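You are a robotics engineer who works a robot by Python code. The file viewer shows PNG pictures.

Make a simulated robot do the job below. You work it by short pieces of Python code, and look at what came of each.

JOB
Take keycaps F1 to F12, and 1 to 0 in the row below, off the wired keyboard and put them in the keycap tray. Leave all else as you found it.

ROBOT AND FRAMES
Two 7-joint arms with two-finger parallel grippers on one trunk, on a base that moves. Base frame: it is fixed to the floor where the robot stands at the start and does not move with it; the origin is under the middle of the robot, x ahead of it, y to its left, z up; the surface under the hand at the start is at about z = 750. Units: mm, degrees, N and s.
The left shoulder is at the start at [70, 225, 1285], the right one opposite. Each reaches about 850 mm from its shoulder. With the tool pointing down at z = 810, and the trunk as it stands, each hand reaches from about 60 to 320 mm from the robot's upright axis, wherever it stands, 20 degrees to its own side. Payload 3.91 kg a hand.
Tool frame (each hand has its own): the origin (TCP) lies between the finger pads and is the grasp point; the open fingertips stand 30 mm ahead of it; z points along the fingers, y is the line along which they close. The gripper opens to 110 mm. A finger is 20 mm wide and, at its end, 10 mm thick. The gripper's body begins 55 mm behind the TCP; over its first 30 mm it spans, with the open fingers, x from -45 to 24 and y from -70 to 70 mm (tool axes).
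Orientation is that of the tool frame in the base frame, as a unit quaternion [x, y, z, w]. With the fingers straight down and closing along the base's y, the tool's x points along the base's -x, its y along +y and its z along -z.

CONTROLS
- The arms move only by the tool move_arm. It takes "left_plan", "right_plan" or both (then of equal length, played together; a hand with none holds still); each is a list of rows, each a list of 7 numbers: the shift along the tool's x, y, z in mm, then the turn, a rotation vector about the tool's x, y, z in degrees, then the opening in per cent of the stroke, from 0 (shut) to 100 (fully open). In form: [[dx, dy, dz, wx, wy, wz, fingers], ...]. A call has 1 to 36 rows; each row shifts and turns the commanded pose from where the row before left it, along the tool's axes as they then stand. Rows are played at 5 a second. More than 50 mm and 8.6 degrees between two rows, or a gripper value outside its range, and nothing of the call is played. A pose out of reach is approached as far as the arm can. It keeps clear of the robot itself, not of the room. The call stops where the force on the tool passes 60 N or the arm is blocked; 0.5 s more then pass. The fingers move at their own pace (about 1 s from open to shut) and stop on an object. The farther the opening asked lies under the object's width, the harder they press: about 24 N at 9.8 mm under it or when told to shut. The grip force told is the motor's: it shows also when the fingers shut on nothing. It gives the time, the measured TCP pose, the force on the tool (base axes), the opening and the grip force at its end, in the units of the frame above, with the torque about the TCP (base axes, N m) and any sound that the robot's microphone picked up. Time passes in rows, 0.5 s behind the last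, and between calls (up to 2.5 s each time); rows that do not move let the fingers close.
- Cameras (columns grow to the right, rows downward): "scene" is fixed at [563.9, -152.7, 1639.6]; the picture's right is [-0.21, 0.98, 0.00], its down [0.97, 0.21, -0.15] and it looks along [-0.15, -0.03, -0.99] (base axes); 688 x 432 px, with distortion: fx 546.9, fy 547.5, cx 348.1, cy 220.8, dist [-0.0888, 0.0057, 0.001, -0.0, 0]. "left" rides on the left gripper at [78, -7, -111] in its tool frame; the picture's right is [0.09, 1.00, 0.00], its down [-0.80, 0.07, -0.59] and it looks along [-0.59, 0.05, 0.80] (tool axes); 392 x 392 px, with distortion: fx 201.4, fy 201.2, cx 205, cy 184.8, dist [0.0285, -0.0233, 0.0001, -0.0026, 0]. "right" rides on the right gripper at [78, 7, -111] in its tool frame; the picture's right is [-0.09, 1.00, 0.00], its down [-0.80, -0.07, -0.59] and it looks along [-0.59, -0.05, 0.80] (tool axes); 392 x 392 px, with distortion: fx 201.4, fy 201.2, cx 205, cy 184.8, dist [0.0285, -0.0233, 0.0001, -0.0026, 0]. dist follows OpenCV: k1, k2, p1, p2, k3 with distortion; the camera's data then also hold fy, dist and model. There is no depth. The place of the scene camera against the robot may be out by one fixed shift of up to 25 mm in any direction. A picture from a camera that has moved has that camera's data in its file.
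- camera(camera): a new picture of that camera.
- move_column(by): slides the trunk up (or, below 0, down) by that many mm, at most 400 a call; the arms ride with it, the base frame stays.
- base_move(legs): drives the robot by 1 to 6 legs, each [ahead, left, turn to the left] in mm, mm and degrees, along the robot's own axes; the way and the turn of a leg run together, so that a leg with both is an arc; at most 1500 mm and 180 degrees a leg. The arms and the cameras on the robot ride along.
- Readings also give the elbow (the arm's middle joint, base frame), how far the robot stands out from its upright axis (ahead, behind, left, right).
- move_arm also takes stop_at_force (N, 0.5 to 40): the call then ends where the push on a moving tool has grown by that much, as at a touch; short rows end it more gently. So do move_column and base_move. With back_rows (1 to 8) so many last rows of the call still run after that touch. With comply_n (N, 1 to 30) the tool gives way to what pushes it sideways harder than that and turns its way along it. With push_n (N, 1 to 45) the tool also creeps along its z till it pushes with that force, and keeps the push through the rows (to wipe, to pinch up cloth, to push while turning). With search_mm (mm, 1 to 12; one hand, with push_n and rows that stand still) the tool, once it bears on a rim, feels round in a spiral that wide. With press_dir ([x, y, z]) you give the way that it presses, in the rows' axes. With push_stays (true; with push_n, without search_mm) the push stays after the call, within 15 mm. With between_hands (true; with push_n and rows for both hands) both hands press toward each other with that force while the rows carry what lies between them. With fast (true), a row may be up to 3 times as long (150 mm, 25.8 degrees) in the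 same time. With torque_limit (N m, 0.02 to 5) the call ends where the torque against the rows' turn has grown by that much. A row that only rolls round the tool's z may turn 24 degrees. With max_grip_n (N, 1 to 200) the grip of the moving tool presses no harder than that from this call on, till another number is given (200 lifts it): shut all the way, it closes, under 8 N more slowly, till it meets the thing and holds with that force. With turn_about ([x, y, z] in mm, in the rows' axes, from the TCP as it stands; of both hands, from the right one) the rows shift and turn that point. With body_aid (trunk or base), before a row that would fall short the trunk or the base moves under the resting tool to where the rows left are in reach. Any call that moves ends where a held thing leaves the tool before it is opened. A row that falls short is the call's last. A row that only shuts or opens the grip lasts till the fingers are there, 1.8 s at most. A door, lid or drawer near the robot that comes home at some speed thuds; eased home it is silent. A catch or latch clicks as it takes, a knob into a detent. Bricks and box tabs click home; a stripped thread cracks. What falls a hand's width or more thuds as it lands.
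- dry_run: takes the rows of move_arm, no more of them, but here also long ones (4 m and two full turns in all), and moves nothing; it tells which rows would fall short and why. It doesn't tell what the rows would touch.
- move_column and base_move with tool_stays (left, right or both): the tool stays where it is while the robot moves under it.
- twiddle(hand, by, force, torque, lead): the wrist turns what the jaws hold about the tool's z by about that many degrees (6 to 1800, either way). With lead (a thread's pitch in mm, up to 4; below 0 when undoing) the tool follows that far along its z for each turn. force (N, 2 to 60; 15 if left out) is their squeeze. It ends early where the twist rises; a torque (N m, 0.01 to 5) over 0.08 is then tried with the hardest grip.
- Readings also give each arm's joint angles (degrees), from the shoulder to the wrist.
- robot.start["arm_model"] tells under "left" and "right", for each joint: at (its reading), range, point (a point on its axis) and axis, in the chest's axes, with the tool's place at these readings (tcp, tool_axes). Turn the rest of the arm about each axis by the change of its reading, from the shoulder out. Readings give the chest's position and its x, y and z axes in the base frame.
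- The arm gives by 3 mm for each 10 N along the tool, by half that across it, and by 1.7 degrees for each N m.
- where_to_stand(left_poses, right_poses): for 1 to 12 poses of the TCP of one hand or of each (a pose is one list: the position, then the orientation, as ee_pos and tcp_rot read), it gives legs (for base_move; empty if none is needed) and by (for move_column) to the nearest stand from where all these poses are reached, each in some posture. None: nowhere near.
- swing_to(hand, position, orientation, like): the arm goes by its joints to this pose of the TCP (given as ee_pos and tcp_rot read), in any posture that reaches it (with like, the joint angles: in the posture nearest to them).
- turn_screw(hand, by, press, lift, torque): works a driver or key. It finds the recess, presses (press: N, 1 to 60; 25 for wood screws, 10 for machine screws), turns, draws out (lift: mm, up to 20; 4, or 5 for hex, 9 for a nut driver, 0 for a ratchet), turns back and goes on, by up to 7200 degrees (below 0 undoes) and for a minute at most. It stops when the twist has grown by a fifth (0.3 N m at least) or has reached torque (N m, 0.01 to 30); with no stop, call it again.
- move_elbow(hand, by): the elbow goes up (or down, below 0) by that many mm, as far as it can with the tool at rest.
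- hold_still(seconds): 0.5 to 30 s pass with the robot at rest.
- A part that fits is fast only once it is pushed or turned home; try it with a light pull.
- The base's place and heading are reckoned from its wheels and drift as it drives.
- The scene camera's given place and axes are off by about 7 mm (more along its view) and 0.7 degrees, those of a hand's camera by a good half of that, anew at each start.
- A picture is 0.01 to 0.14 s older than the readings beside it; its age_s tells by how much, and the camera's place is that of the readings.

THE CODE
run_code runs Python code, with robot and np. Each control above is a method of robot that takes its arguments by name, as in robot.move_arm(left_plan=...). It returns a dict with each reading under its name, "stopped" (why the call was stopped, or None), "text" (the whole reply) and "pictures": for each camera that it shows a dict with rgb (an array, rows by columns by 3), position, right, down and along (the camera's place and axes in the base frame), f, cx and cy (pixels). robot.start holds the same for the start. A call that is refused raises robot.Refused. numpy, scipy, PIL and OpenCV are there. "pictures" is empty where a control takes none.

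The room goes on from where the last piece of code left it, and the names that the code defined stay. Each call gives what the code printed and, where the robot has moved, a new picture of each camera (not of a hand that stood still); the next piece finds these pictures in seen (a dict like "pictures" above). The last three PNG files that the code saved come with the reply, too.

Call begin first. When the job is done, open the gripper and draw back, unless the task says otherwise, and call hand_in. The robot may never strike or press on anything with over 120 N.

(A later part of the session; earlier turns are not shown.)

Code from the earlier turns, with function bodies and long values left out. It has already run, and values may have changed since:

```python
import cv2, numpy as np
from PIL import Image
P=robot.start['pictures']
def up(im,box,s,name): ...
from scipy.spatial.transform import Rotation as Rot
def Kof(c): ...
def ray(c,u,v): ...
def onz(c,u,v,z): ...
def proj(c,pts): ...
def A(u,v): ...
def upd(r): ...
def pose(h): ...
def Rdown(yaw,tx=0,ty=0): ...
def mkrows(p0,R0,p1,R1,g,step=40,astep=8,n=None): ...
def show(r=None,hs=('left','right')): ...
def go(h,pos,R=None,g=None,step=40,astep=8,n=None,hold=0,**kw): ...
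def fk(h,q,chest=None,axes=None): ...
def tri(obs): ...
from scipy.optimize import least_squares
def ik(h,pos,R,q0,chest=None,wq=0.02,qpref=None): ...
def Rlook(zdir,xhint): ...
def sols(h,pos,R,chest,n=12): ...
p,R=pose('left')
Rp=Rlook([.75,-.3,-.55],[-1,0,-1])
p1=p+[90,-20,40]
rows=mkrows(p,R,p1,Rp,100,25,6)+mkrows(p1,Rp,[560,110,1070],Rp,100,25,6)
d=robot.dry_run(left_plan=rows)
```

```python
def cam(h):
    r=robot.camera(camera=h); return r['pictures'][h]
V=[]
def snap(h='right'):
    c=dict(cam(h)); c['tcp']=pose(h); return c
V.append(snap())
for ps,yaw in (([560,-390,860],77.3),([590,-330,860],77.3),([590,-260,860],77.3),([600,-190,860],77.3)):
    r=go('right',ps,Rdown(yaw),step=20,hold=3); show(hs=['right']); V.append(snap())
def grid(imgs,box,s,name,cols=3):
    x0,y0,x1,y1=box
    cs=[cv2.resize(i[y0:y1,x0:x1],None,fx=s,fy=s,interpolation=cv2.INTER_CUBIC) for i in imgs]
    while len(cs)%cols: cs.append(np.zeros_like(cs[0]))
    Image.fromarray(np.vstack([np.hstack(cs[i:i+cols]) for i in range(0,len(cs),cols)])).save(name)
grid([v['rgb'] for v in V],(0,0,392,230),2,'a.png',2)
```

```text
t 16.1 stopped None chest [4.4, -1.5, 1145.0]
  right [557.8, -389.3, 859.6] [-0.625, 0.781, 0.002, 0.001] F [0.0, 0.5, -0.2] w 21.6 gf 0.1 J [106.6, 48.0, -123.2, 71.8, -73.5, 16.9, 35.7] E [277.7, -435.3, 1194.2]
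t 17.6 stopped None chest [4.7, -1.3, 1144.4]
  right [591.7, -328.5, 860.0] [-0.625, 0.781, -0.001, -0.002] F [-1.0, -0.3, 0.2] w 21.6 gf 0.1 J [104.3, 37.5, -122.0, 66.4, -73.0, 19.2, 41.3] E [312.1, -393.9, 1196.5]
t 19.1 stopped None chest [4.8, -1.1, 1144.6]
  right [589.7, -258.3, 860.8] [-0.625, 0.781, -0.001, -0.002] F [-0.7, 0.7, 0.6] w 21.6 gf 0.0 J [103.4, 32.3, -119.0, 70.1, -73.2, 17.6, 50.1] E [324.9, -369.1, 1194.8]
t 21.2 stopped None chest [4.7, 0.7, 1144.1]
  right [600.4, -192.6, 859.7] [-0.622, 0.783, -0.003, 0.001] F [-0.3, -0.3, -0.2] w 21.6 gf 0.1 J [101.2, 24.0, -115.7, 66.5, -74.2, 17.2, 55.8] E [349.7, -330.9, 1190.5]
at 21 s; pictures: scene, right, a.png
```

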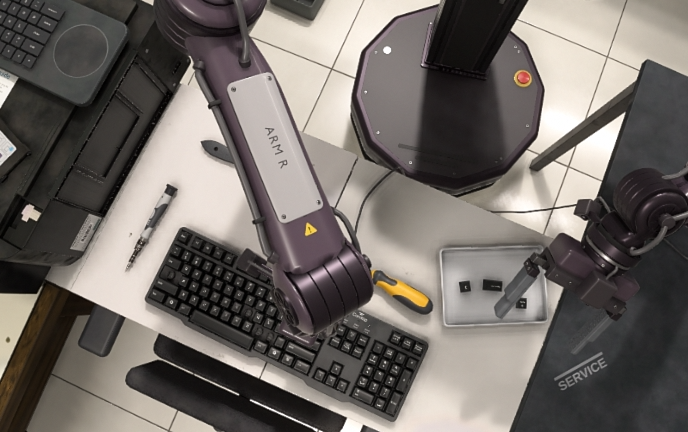

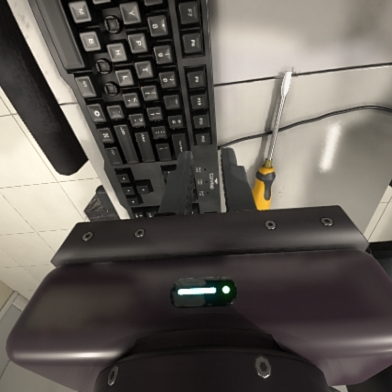

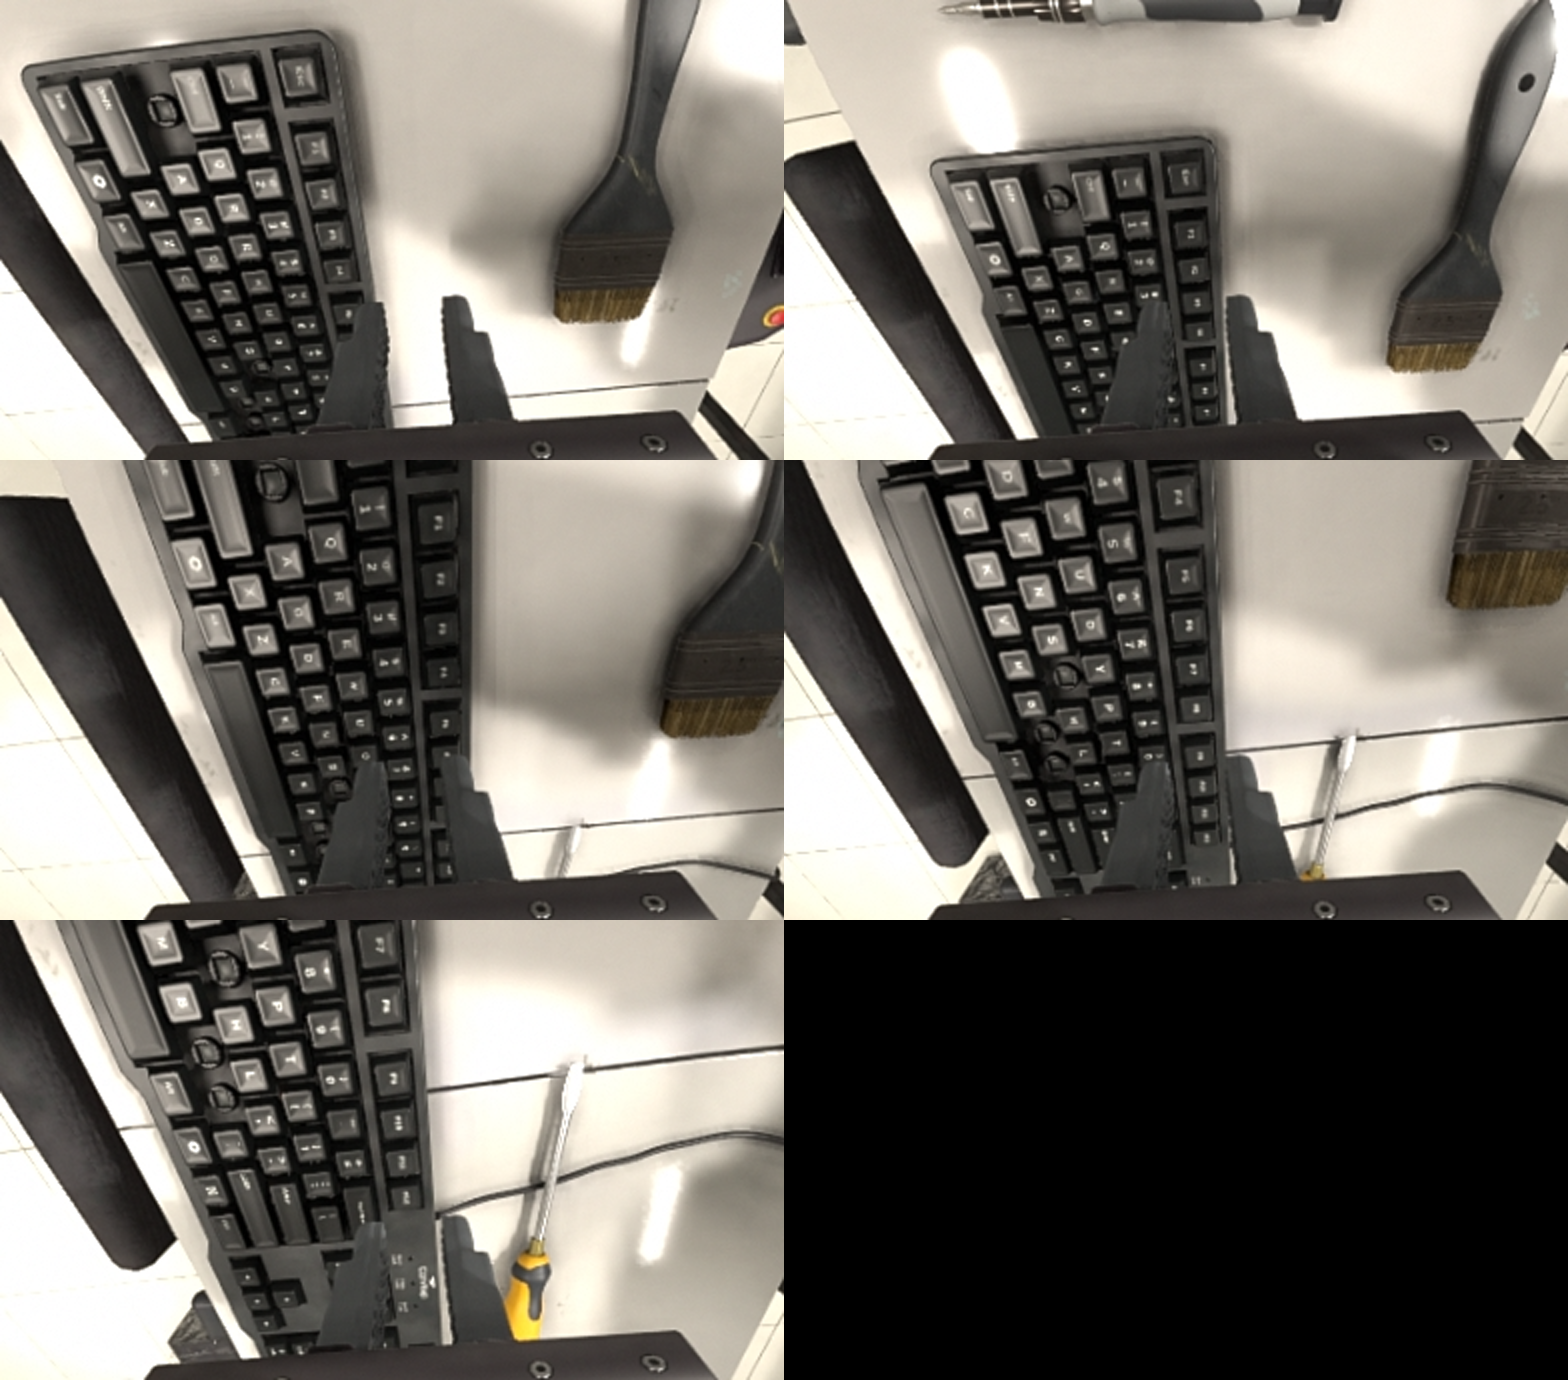

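```python
def G(i,u,v): return (V[i],(u-784*(i%2)+.5)/2-.5,(v-460*(i//2)+.5)/2-.5)
print('F1',tri([G(0,316,148),G(1,1191,232),G(2,439,521)]))
print('F4',tri([G(0,339,269),G(1,1199,332),G(2,443,672),G(3,1178,497)]))
print('F8',tri([G(3,1196,709),G(4,386,1006)]))
print('Q',tri([G(0,216,161),G(1,1103,246),G(2,329,542)]))
print('win',tri([G(0,98,181),G(1,994,259),G(2,199,564)]))
print('sd tip',tri([G(2,582,823),G(3,1350,737),G(4,577,1061)]))
def rect(c,O,U,W,ur,wr,s=4):
    us=np.arange(ur[0],ur[1],1/s);ws=np.arange(wr[0],wr[1],1/s)
    uu,ww=np.meshgrid(us,ws)
    pts=np.array(O)+uu[...,None]*U+ww[...,None]*W
    px=fproj(c,pts.reshape(-1,3)).reshape(*uu.shape,2).astype(np.float32)
    return cv2.remap(c['rgb'],px[...,0],px[...,1],cv2.INTER_CUBIC)
def fproj(c,pts):
    R=np.array([c['right'],c['down'],c['along']])
    q=(np.atleast_2d(pts)-c['position'])@R.T
    x=q[:,0]/q[:,2];y=q[:,1]/q[:,2];k1,k2,p1,p2,k3=c['dist'];r2=x*x+y*y
    rad=1+k1*r2+k2*r2*r2
    xd=x*rad+2*p1*x*y+p2*(r2+2*x*x);yd=y*rad+p1*(r2+2*y*y)+2*p2*x*y
    o=np.c_[c['f']*xd+c['cx'],c['fy']*yd+c['cy']]
    o[(r2>2.5)|(q[:,2]<=0)]=-100
    return o
```

```text
F1 (array([ 555.0892606 , -401.64088743,  766.49895547]), [0.5, 0.4, 0.2])
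F4 (array([ 568.58155647, -346.1189597 ,  767.38014867]), [0.4, 0.5, 0.2, 0.6])
F8 (array([ 587.73902075, -265.22761938,  767.52320781]), [0.0, 0.0])
Q (array([ 599.26365229, -409.31439967,  768.73386058]), [0.6, 0.3, 0.5])
win (array([ 654.64851181, -418.95531392,  768.5773434 ]), [0.8, 0.8, 1.2])
sd tip (array([ 507.04609393, -215.10958849,  745.1737258 ]), [2.6, 1.7, 1.3])
at 21 s; pictures: none, as the robot has not moved
```

```python
def goc(h,pos,R=None,g=None,step=20,tol=0.6,it=2,**kw):
    if R is None: R=pose(h)[1]
    r=go(h,pos,R,g,step=step,hold=1,**kw)
    for i in range(it):
        p,Rm=pose(h)
        if r['stopped'] or (np.linalg.norm(p-pos)<tol and np.degrees((Rm.inv()*R).magnitude())<0.3): break
        r=go(h,pos,R,g,step=step,hold=1,**kw)
    return r
lst=[([600,-200,820],77.3),([590,-270,820],77.3),([580,-330,820],77.3),([560,-390,820],77.3),([570,-340,825],47),([585,-340,825],15),([600,-330,825],-13),([570,-330,825],110),([560,-330,825],140)]
for ps,yaw in lst:
    p,R=pose('right')
    d=robot.dry_run(right_plan=mkrows(p,R,ps,Rdown(yaw),20))
    if 'every row' not in d['text']: print(ps,yaw,d['text']); continue
    r=go('right',ps,Rdown(yaw),step=20,hold=3); show(hs=['right']); V.append(snap())
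grid([v['rgb'] for v in V[5:]],(0,0,392,230),1.4,'a.png',3)
```

```text
t 22.5 stopped None chest [4.7, -0.0, 1145.1]
  right [599.9, -201.4, 818.8] [-0.625, 0.781, 0.0, 0.002] F [-0.3, 0.0, 0.0] w 21.6 gf 0.1 J [97.3, 24.2, -118.0, 65.2, -69.3, 16.2, 55.1] E [349.4, -332.5, 1171.7]
t 24.0 stopped None chest [4.6, -0.2, 1145.1]
  right [587.1, -270.7, 819.9] [-0.625, 0.78, 0.004, -0.001] F [-1.4, 0.1, -0.9] w 21.6 gf 0.1 J [98.7, 33.0, -119.4, 68.0, -69.7, 16.0, 48.5] E [331.6, -373.3, 1178.5]
t 26.1 stopped None chest [6.0, 0.4, 1143.9]
  right [582.4, -327.7, 820.6] [-0.625, 0.78, -0.002, -0.001] F [-0.1, 0.7, -0.6] w 21.6 gf 0.1 J [100.8, 38.7, -122.9, 68.5, -68.2, 16.8, 43.3] E [312.7, -396.5, 1179.0]
t 27.5 stopped None chest [5.9, 0.1, 1143.9]
  right [559.7, -390.5, 819.5] [-0.626, 0.78, 0.002, 0.001] F [0.2, 0.4, 0.2] w 21.6 gf 0.1 J [102.1, 46.9, -124.5, 69.7, -68.3, 16.6, 36.2] E [285.6, -434.6, 1179.3]
t 29.1 stopped None chest [4.0, -1.0, 1141.1]
  right [569.4, -339.1, 826.0] [-0.395, 0.919, 0.0, -0.001] F [0.1, 0.6, 0.7] w 21.6 gf 0.1 J [99.6, 43.1, -117.9, 71.0, -71.9, 13.3, 71.8] E [299.8, -416.4, 1171.7]
t 30.5 stopped None chest [4.1, -1.0, 1141.1]
  right [585.5, -339.7, 824.3] [-0.132, 0.991, 0.001, 0.002] F [-0.7, 0.4, 0.3] w 21.6 gf 0.0 J [95.4, 41.1, -111.5, 64.3, -75.1, 11.3, 98.9] E [311.2, -407.1, 1157.4]
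t 32.0 stopped None chest [4.7, -0.4, 1142.5]
  right [600.5, -330.1, 826.2] [0.114, 0.993, -0.002, -0.001] F [-0.5, -0.4, 0.3] w 21.6 gf 0.0 J [94.3, 36.5, -111.0, 58.4, -76.0, 12.2, 125.9] E [320.0, -391.8, 1156.9]
t 35.9 stopped None chest [4.7, -0.4, 1140.1]
  right [571.2, -330.3, 823.5] [0.82, -0.572, 0.001, -0.001] F [-0.1, -0.2, 0.0] w 21.6 gf 0.0 J [105.2, 40.2, -127.9, 73.5, -65.7, 18.6, 13.4] E [302.9, -407.5, 1190.8]
t 37.4 stopped None chest [5.4, 0.4, 1145.0]
  right [559.4, -330.8, 825.7] [0.939, -0.344, -0.001, -0.001] F [0.5, 0.4, 0.1] w 21.6 gf 0.0 J [104.5, 42.5, -126.1, 76.3, -66.7, 16.4, -16.0] E [295.5, -416.3, 1192.2]
at 37 s; pictures: scene, right, a.png
```

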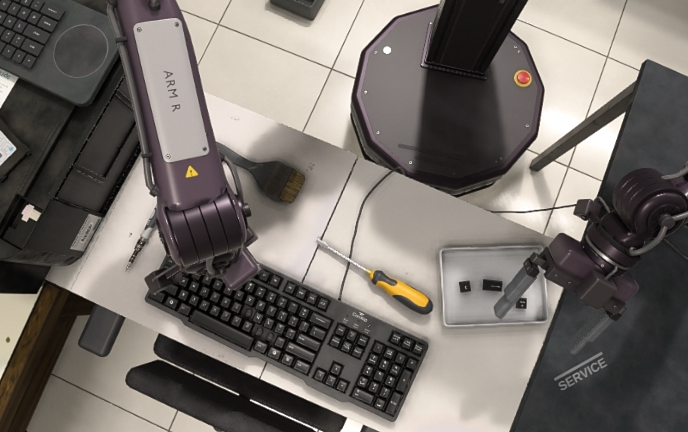

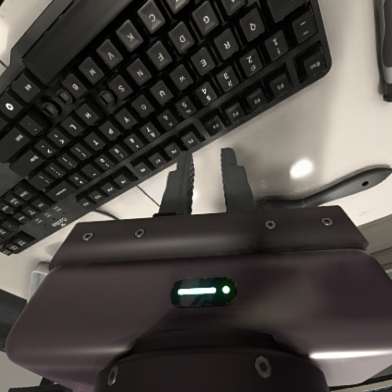

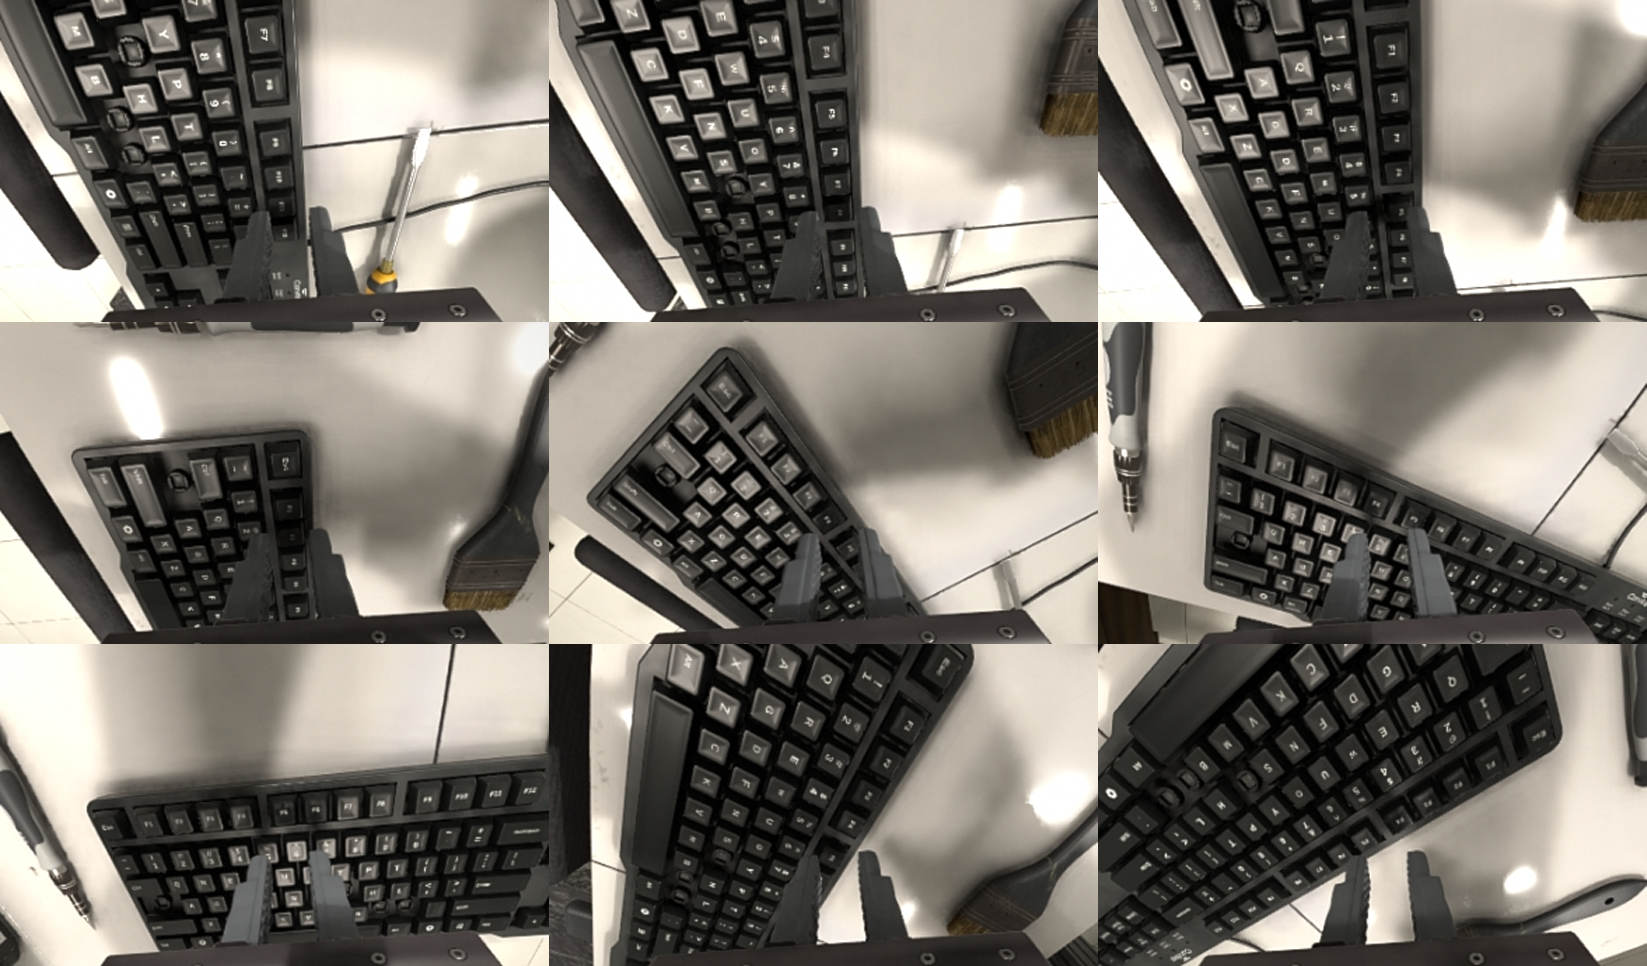

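```python
a=np.radians(13.4)
U=np.array([np.sin(a),np.cos(a),0]);W=np.array([np.cos(a),-np.sin(a),0]);Z=np.array([0,0,1.])
O=np.array([555.1,-401.6,767.5])
def gam(im,g=0.6): return (255*(im/255.)**g).astype(np.uint8)
ims=[gam(rect(V[i],O,U,W,(-45,275),(-20,75),4)) for i in (7,6,5,11)]
Image.fromarray(np.vstack(ims)).save('a.png')
ims=[gam(rect(V[i],O,U,W,(-45,275),(-20,75),4)) for i in (8,10,12,13)]
Image.fromarray(np.vstack(ims)).save('b.png')
```

```text
at 37 s; pictures: a.png, b.png
```

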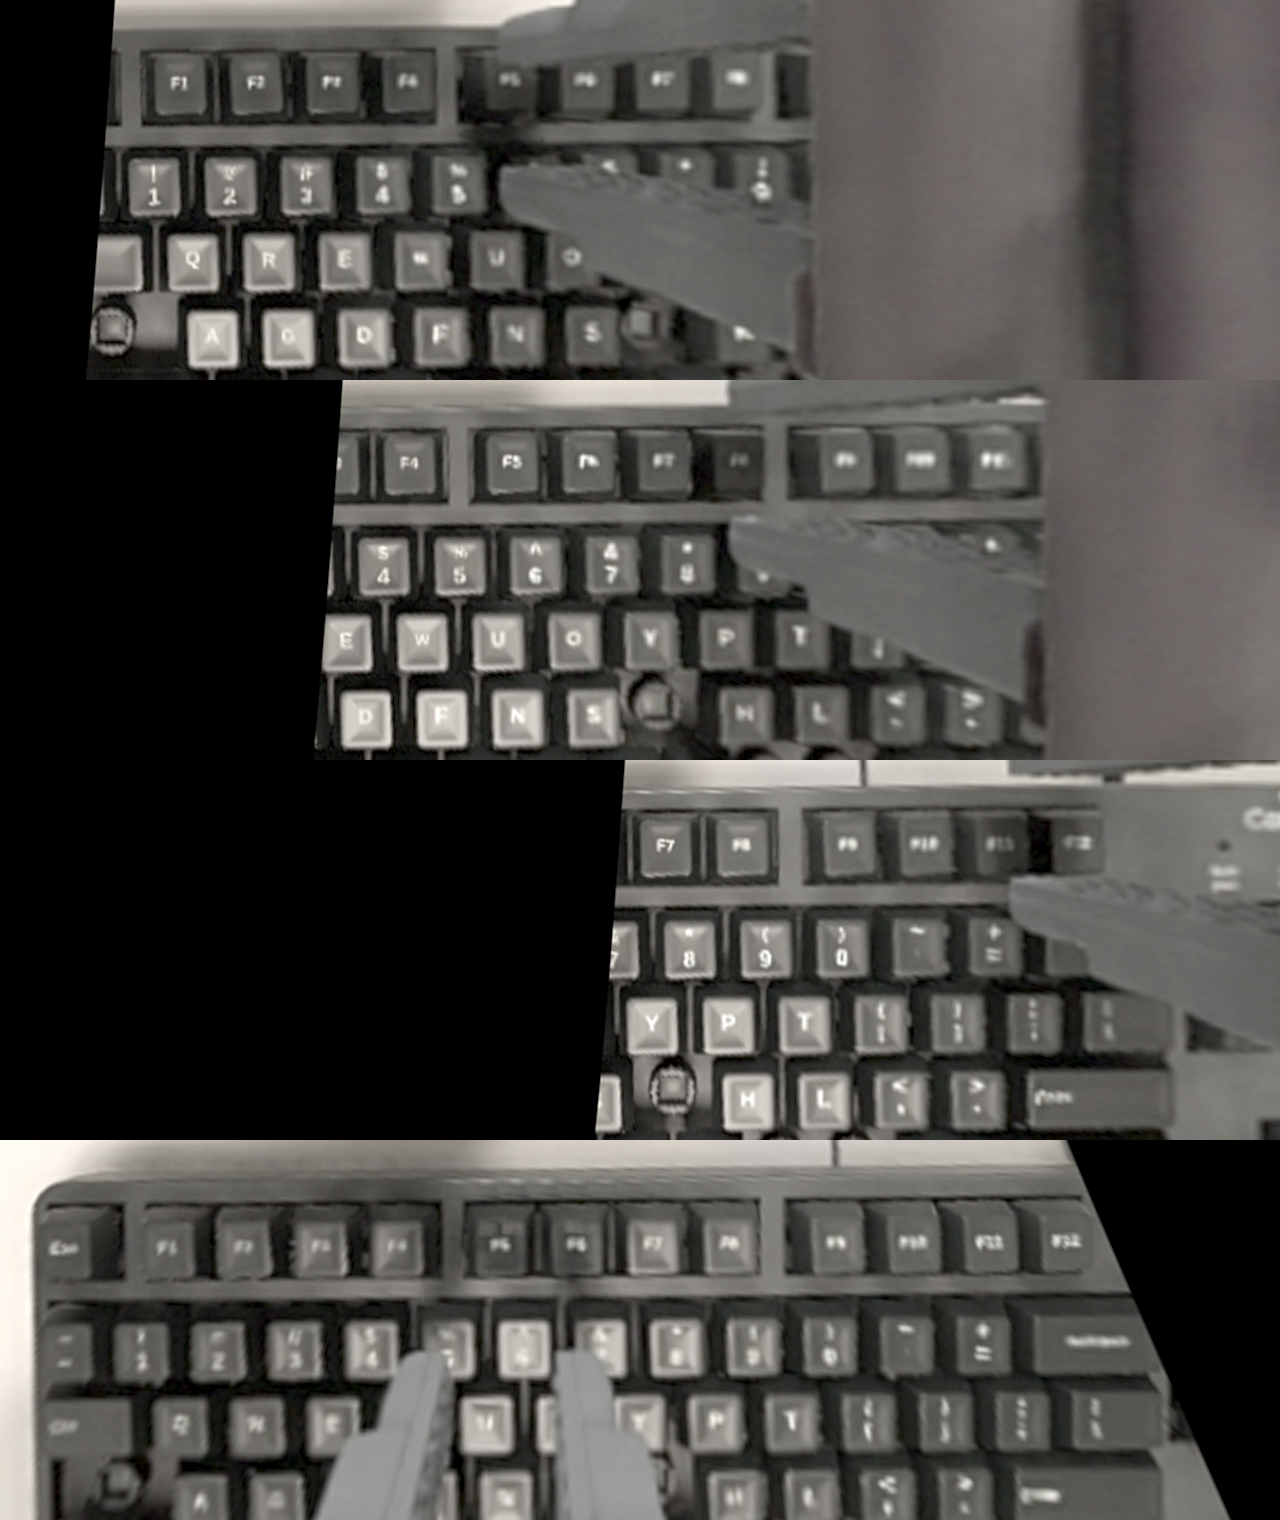

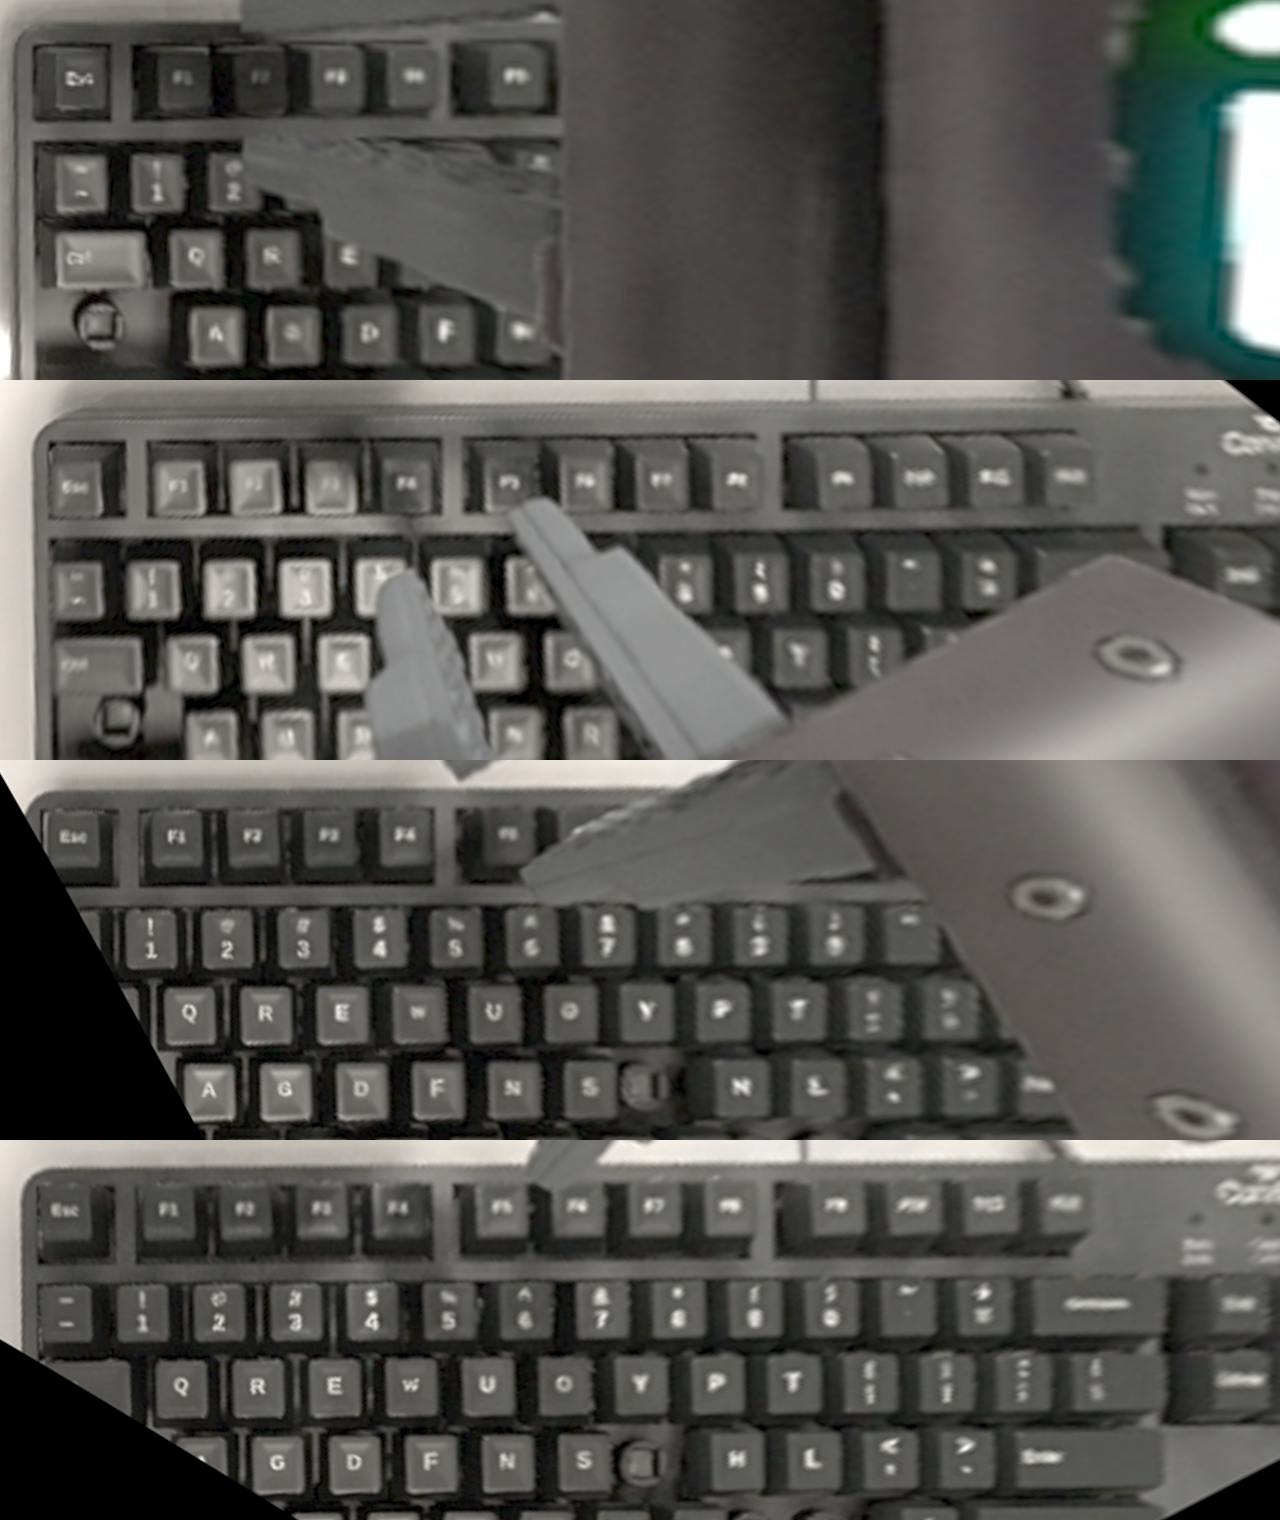

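```python
PT=19.05
FU={f'F{i+1}':i*PT+(i//4)*6.35 for i in range(12)}
feat={k:(u,0.5) for k,u in FU.items()}
for i,ch_ in enumerate('QREWUOYPT'): feat['q'+ch_]=(3.2+i*PT,45)
for i,ch_ in enumerate('AGDFNS_HL'):
    if ch_!='_': feat['a'+ch_]=(7.9+i*PT,64)
for i,ch_ in enumerate('XZCKVMB'): feat['z'+ch_]=(17.4+i*PT,83)
for i,ch_ in enumerate('1234567890'): feat['n'+ch_]=(-6.35+i*PT,28.6)
def occl(px):
    u,v=px
    return v>200 or v<4 or u<4 or u>388 or (v>142 and 155<u<262 and not(200<u<214))
def legend_img(c,s=6):
    im=rect(c,O,U,W,(-45,275),(-20,100),s).astype(np.float32).mean(2)
    im=np.log(im+15)
    th=im-cv2.morphologyEx(im,cv2.MORPH_OPEN,cv2.getStructuringElement(cv2.MORPH_ELLIPSE,(int(4.2*s)|1,)*2))
    return th
def cent(th,u,w,ru,rw,s=6,it=4):
    for k in range(it):
        x=(u+45)*s;y=(w+20)*s
        x0,x1,y0,y1=int(x-ru*s),int(x+ru*s)+1,int(y-rw*s),int(y+rw*s)+1
        if x0<0 or y0<0: return None
        p=th[y0:y1,x0:x1]; 
        if p.size==0 or p.max()<0.2: return None
        wgt=np.clip(p-0.4*p.max(),0,None)
        yy,xx=np.mgrid[y0:y0+p.shape[0],x0:x0+p.shape[1]]
        u=(wgt*xx).sum()/wgt.sum()/s-45;w=(wgt*yy).sum()/wgt.sum()/s-20
    return u,w
obs=[]
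for i,c in enumerate(V):
    th=legend_img(c); sm=cv2.GaussianBlur(th,(0,0),6)
    vis=[k for k,(u,w) in feat.items() if not occl(fproj(c,O+u*U+w*W)[0]) and np.linalg.norm(O+u*U+w*W-c['position'])<215]
    best=max(((sum(sm[int((feat[k][1]+dw+20)*6),int((feat[k][0]+du+45)*6)] for k in vis),du,dw) for du in np.arange(-5,5,.5) for dw in np.arange(-5,7,.5)))
    n=0
    for k in vis:
        r_=cent(th,feat[k][0]+best[1],feat[k][1]+best[2],4.2 if k in('F10','F11','F12') else 3.2,2.6)
        if r_ is None: continue
        px=fproj(c,O+r_[0]*U+r_[1]*W)[0]
        if occl(px): continue
        obs.append((i,k,px));n+=1
    print(i,best[1:],n)
keys=sorted(set(o[1] for o in obs)); keys=[k for k in keys if sum(o[1]==k for o in obs)>=3]; obs=[o for o in obs if o[1] in keys]
def corr(c,x,ex=np.zeros(6)):
    Rt=c['tcp'][1]
    dR=Rot.from_rotvec(ex[3:],degrees=True)*Rt*Rot.from_rotvec(x[3:6],degrees=True)*Rt.inv()
    d=dict(c); d['position']=c['position']+Rt.apply(x[:3])+ex[:3]
    for k in('right','down','along'): d[k]=dR.apply(c[k])
    return d
nv=len(V)
def resid(x,per=False):
    pts=x[6:6+3*len(keys)].reshape(-1,3); ex=x[6+3*len(keys):].reshape(-1,6)
    out=[]
    for i in range(nv):
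        oo=[o for o in obs if o[0]==i]
        if not oo: continue
        c=corr(V[i],x,ex[i])
        out.append((fproj(c,pts[[keys.index(o[1]) for o in oo]])-np.array([o[2] for o in oo])).ravel()/0.25)
    if per: return out
    return np.r_[np.concatenate(out),x[:3]/4,x[3:6]/.5,(ex[:,:3]/0.4).ravel(),(ex[:,3:]/0.1).ravel()]
x0=np.r_[np.zeros(6),np.array([O+feat[k][0]*U+feat[k][1]*W for k in keys]).ravel(),np.zeros(6*nv)]
s=least_squares(resid,x0,loss='soft_l1',max_nfev=40)
XC=s.x[:6];print('cam corr',XC.round(2),'med res px',np.median(np.abs(np.concatenate(resid(s.x,True))))*.25)
KP=dict(zip(keys,s.x[6:6+3*len(keys)].reshape(-1,3)))
for k in keys: print(k,KP[k].round(1),((KP[k]-O)@U).round(1),((KP[k]-O)@W).round(1))
print(s.x[6+3*len(keys):].reshape(-1,6).round(2))
```

```text
0 (np.float64(-4.0), np.float64(6.5)) 2
1 (np.float64(0.0), np.float64(-0.5)) 2
2 (np.float64(0.0), np.float64(-0.5)) 17
3 (np.float64(0.0), np.float64(0.0)) 17
4 (np.float64(0.0), np.float64(-0.5)) 11
5 (np.float64(0.5), np.float64(0.5)) 16
6 (np.float64(0.0), np.float64(-0.5)) 28
7 (np.float64(0.0), np.float64(-0.5)) 25
8 (np.float64(1.0), np.float64(-1.0)) 11
9 (np.float64(1.0), np.float64(1.5)) 17
10 (np.float64(-0.5), np.float64(5.0)) 13
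11 (np.float64(-3.0), np.float64(5.5)) 23
12 (np.float64(-1.0), np.float64(-2.0)) 30
13 (np.float64(-2.5), np.float64(-4.0)) 36
cam corr [ 4.77 -0.96 -0.25 -0.05 -0.19  0.43] med res px 0.08001923702705938
F1 [ 555.7 -406.1  768.3] -4.2 1.6
F10 [ 598.7 -225.3  767.8] 181.6 1.5
F11 [ 603.1 -207.6  767.6] 199.8 1.7
F2 [ 560.1 -387.6  768.1] 14.8 1.6
F3 [ 564.5 -368.8  768.1] 34.0 1.5
F4 [ 568.9 -350.3  768. ] 53.1 1.5
F5 [ 574.8 -325.3  768. ] 78.7 1.5
F6 [ 579.1 -306.9  768.2] 97.6 1.5
F7 [ 583.4 -288.6  767.2] 116.5 1.3
F8 [ 588.  -269.8  767.8] 135.8 1.5
F9 [ 594.2 -244.   768. ] 162.3 1.5
aA [ 619.4 -413.1  767.5] 3.7 65.2
aD [ 628.2 -376.1  767.5] 41.8 65.2
aF [ 632.1 -358.1  767.8] 60.2 64.8
aG [ 623.7 -394.7  767.8] 22.6 65.1
aH [ 649.8 -283.9  768.4] 136.5 64.9
aL [ 654.4 -265.8  768. ] 155.1 65.2
aN [ 636.8 -339.2  768.2] 79.6 65.0
aS [ 641.3 -320.4  767.7] 99.0 65.0
n0 [ 621.5 -252.3  768. ] 160.6 30.0
n1 [ 582.1 -418.9  768.1] -10.5 30.3
n2 [ 586.4 -400.4  768.2] 8.4 30.1
n3 [ 590.7 -381.6  768.1] 27.7 30.0
n4 [ 595.1 -363.1  768.2] 46.7 30.0
n5 [ 599.4 -344.8  768.2] 65.5 30.0
n6 [ 603.9 -326.5  768. ] 84.4 30.1
n7 [ 608.  -307.6  767.9] 103.7 29.7
n8 [ 612.6 -289.4  768.2] 122.4 29.9
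n9 [ 617.1 -270.8  768.1] 141.6 30.0
qE [ 608.2 -376.6  767.8] 36.6 45.9
qO [ 621.4 -320.9  768.2] 93.9 45.8
qP [ 630.1 -283.9  768. ] 131.8 45.7
qQ [ 599.5 -413.2  768.3] -1.0 45.9
qR [ 603.9 -394.9  767.8] 17.8 45.9
qT [ 634.3 -265.3  768.3] 151.0 45.5
qU [ 617.5 -339.1  767.1] 75.3 46.2
qW [ 612.8 -357.8  768.2] 56.0 46.0
qY [ 625.8 -302.3  768.2] 113.0 45.8
zB [ 666.3 -297.4  768.2] 127.1 84.0
zC [ 649.3 -371.7  766.7] 51.0 84.7
zK [ 653.4 -353.   767.5] 70.0 84.3
zM [ 661.8 -315.6  768. ] 108.3 83.9
zV [ 657.5 -334.2  768. ] 89.3 84.0
zX [ 640.4 -408.1  767.2] 13.5 84.4
zZ [ 644.5 -389.8  767.6] 32.2 84.2
[[-4.64  4.13 -0.03  0.19  0.2   0.04]
 [ 0.18  0.03 -0.01  0.   -0.04  0.  ]
 [ 0.07 -0.1   0.52 -0.02 -0.05  0.01]
 [ 0.03  0.13  0.04  0.01 -0.02 -0.  ]
 [ 0.22 -0.05 -0.24 -0.02 -0.03 -0.01]
 [-0.39 -0.11  0.24  0.01  0.07 -0.01]
 [ 0.09  0.12  0.4   0.   -0.05  0.06]
 [ 0.13  0.28  0.14  0.05 -0.02 -0.04]
 [ 0.78  0.09 -1.17 -0.05  0.   -0.08]
 [ 0.04 -0.41  0.59 -0.05 -0.04 -0.03]
 [-0.59  0.02 -0.07  0.02  0.06 -0.01]
 [ 0.02 -0.08 -0.58  0.    0.01  0.07]
 [-0.32 -0.17  0.04  0.01  0.04 -0.  ]
 [ 0.21 -0.29 -0.55 -0.07 -0.02 -0.  ]]
at 37 s; pictures: none, as the robot has not moved
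```

```python
def draw(c,box,s,polys,g=0.7):
    x0,y0,x1,y1=box
    im=cv2.resize(gam(c['rgb'],g)[y0:y1,x0:x1],None,fx=s,fy=s,interpolation=cv2.INTER_CUBIC).copy()
    for pts,col in polys:
        px=(fproj(c,np.array(pts))-[x0,y0]+.5)*s-.5
        cv2.polylines(im,[(px*16).astype(np.int32)],True,col,1,cv2.LINE_AA,4)
    return im
def fingers(c,w,col=(255,0,0)):
    p,R=c['tcp'];out=[]
    for sg in(1,-1):
        out.append(([p+R.apply([x,sg*y,30]) for x,y in((10,w/2),(10,w/2+10),(-10,w/2+10),(-10,w/2))],col))
        out.append(([p+R.apply([10,sg*y,z]) for y,z in((w/2,30),(w/2+10,30),(w/2+10,10),(w/2,10))],col))
    return out
c0=dict(P['right']);c0['tcp']=(np.array(robot.start['right_ee_pos']),Rot.from_quat(robot.start['right_tcp_rot']))
c0=corr(c0,XC);c1=corr(V[13],XC)
Image.fromarray(np.vstack([draw(c0,(90,130,340,220),6,fingers(c0,109.7)),draw(c0,(90,130,340,220),6,[])])).save('a.png')
Image.fromarray(np.vstack([draw(c1,(150,135,270,205),10,fingers(c1,21.6)),draw(c1,(150,135,270,205),10,[])])).save('b.png')
c2=corr(V[6],XC)
Image.fromarray(gam(rect(c2,O,U,W,(35,110),(-20,60),14),.5)).save('c.png')
print((c2['position']-O)@U,(c2['position']-O)@W,c2['position'])
```

```text
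51.740232266654395 -2.155811106455817 [ 564.99356931 -350.76874541  930.52600256]
at 37 s; pictures: a.png, b.png, c.png
```

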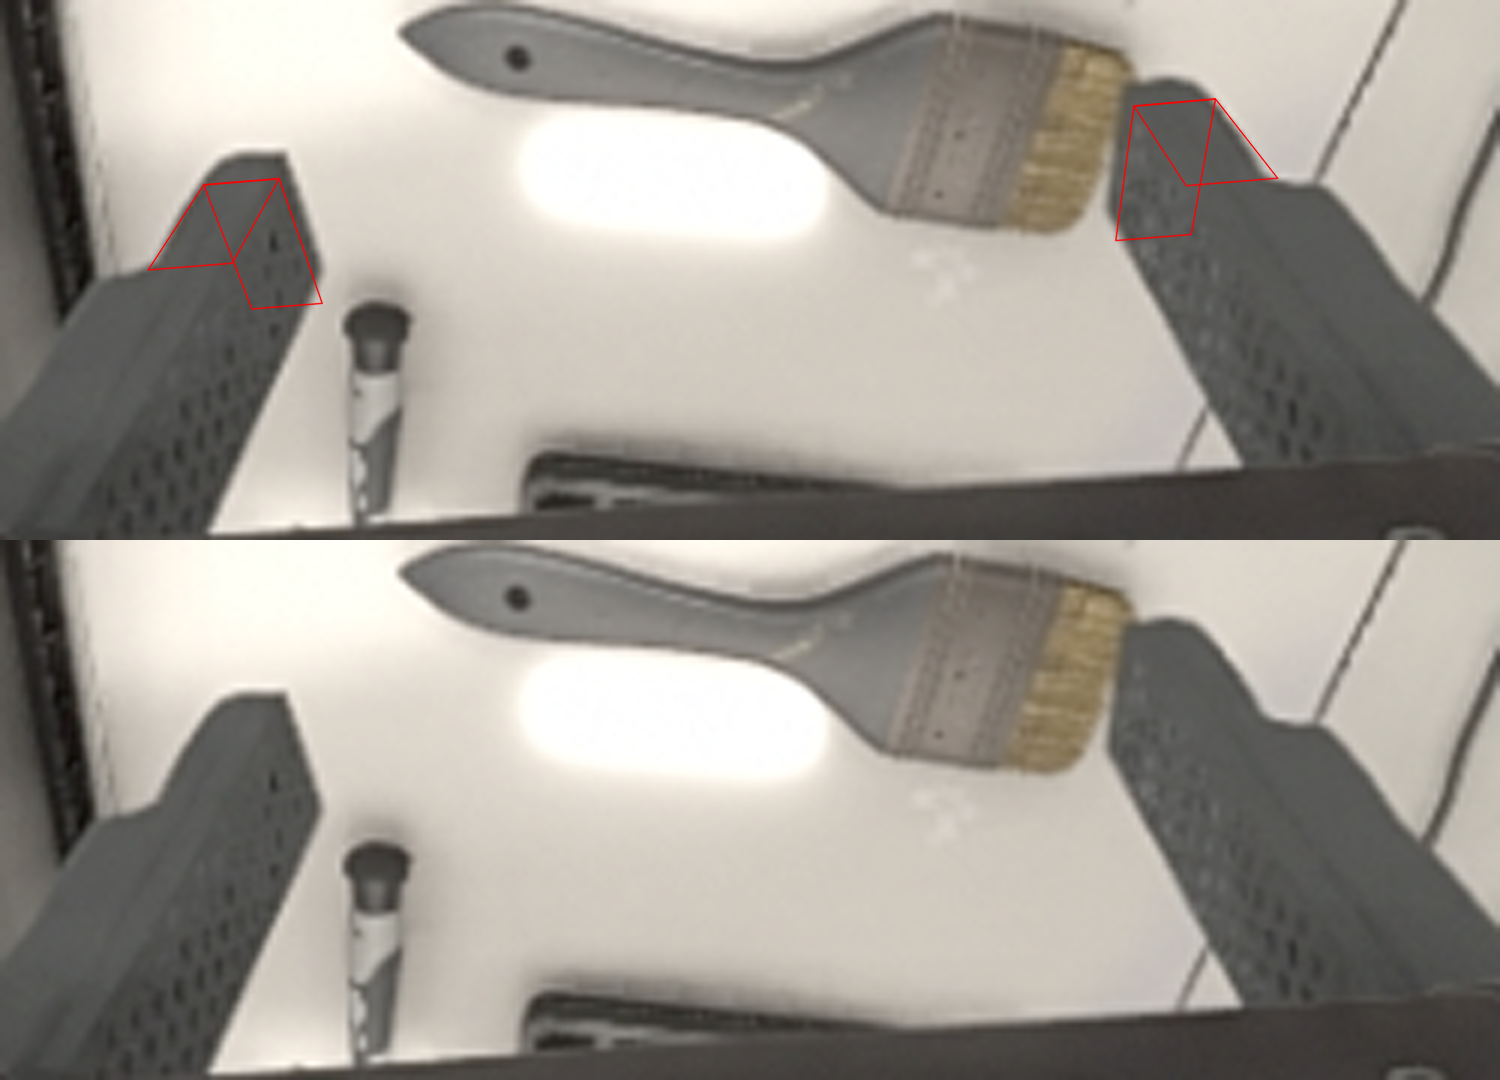

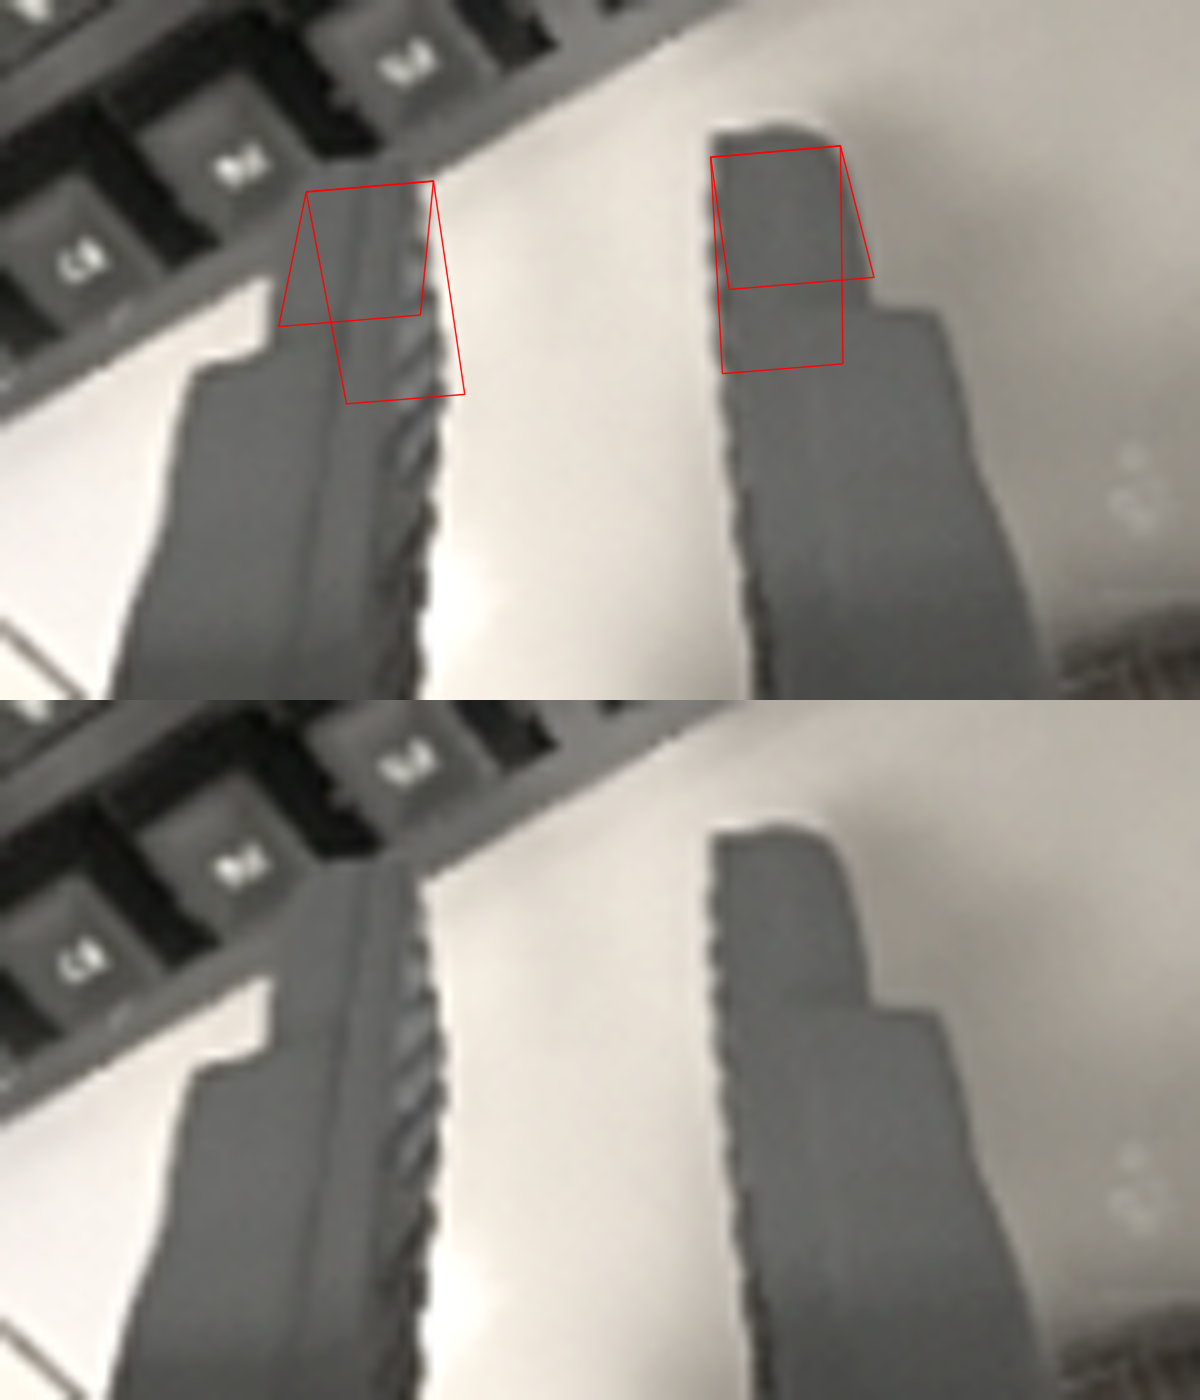

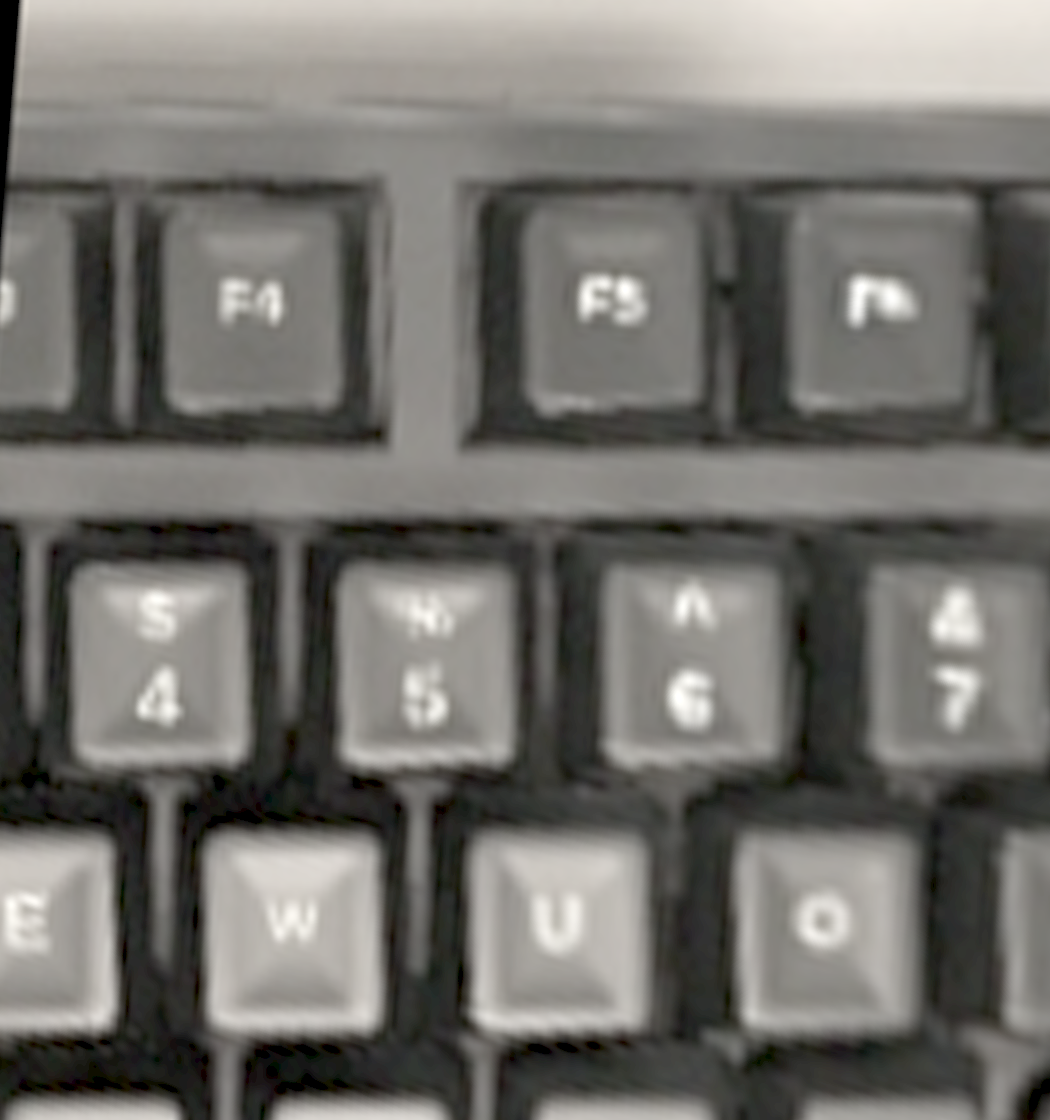

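```python
def safe_go(h,ps,R,g=None,**kw):
    p,R0=pose(h)
    d=robot.dry_run(**{h+'_plan':mkrows(p,R0,ps,R,20)})
    if 'every row' not in d['text']: print('SKIP',ps,d['text']); return None
    return go(h,ps,R,g,**kw)
for ps,yaw,tx,ty in (([580,-330,835],77,0,0),([590,-330,835],77,25,0),([590,-330,835],77,-20,0),([585,-300,835],77,0,25),([575,-360,835],77,0,-25),([585,-330,835],77,0,0)):
    r=safe_go('right',ps,Rdown(yaw,tx,ty),step=20,hold=3)
    if r: show(hs=['right']); V.append(snap())
grid([v['rgb'] for v in V[14:]],(0,0,392,230),1.4,'a.png',3)
```

```text
t 39.7 stopped None chest [5.4, 0.4, 1145.0]
  right [579.2, -328.3, 834.7] [-0.622, 0.783, 0.001, -0.001] F [0.1, 0.0, 0.0] w 21.6 gf 0.0 J [97.4, 41.2, -113.0, 67.9, -75.0, 11.8, 40.2] E [308.4, -410.0, 1167.7]
t 41.2 stopped None chest [5.2, 0.3, 1145.0]
  right [589.0, -330.4, 835.9] [-0.608, 0.763, -0.171, 0.138] F [-0.6, -0.1, 0.3] w 21.6 gf 0.0 J [96.9, 56.3, -111.9, 93.1, -56.6, -16.2, 47.4] E [249.9, -465.2, 1161.7]
SKIP [590, -330, 835] right hand would fall short: row 6 (row 6: joint 3, 5 at its end (1 is at the shoulder); short by 1.0 mm and 5.0 degrees; another posture of the arm reaches the last pose; with body_aid the robot looks for a place from which the rows are in reach)
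t 43.6 stopped None chest [4.8, -0.4, 1144.4]
  right [585.0, -299.1, 836.5] [-0.61, 0.761, -0.137, -0.171] F [0.2, 0.1, 0.0] w 21.6 gf 0.0 J [99.5, 17.1, -129.3, 57.1, -83.9, 11.2, 49.1] E [359.6, -295.1, 1180.7]
t 46.3 stopped None chest [4.5, -0.0, 1142.6]
  right [576.6, -362.2, 833.5] [-0.606, 0.765, 0.136, 0.168] F [0.4, 0.0, 0.3] w 21.6 gf 0.0 J [99.0, 53.8, -119.2, 67.6, -57.7, 34.7, 33.6] E [257.2, -456.9, 1166.4]
t 48.1 stopped None chest [4.7, 0.5, 1142.6]
  right [583.6, -330.0, 833.2] [-0.622, 0.783, -0.003, 0.002] F [0.3, 0.0, 0.5] w 21.6 gf 0.1 J [102.7, 38.9, -123.1, 68.9, -69.4, 17.5, 43.5] E [309.4, -401.3, 1183.8]
at 48 s; pictures: scene, right, a.png
```

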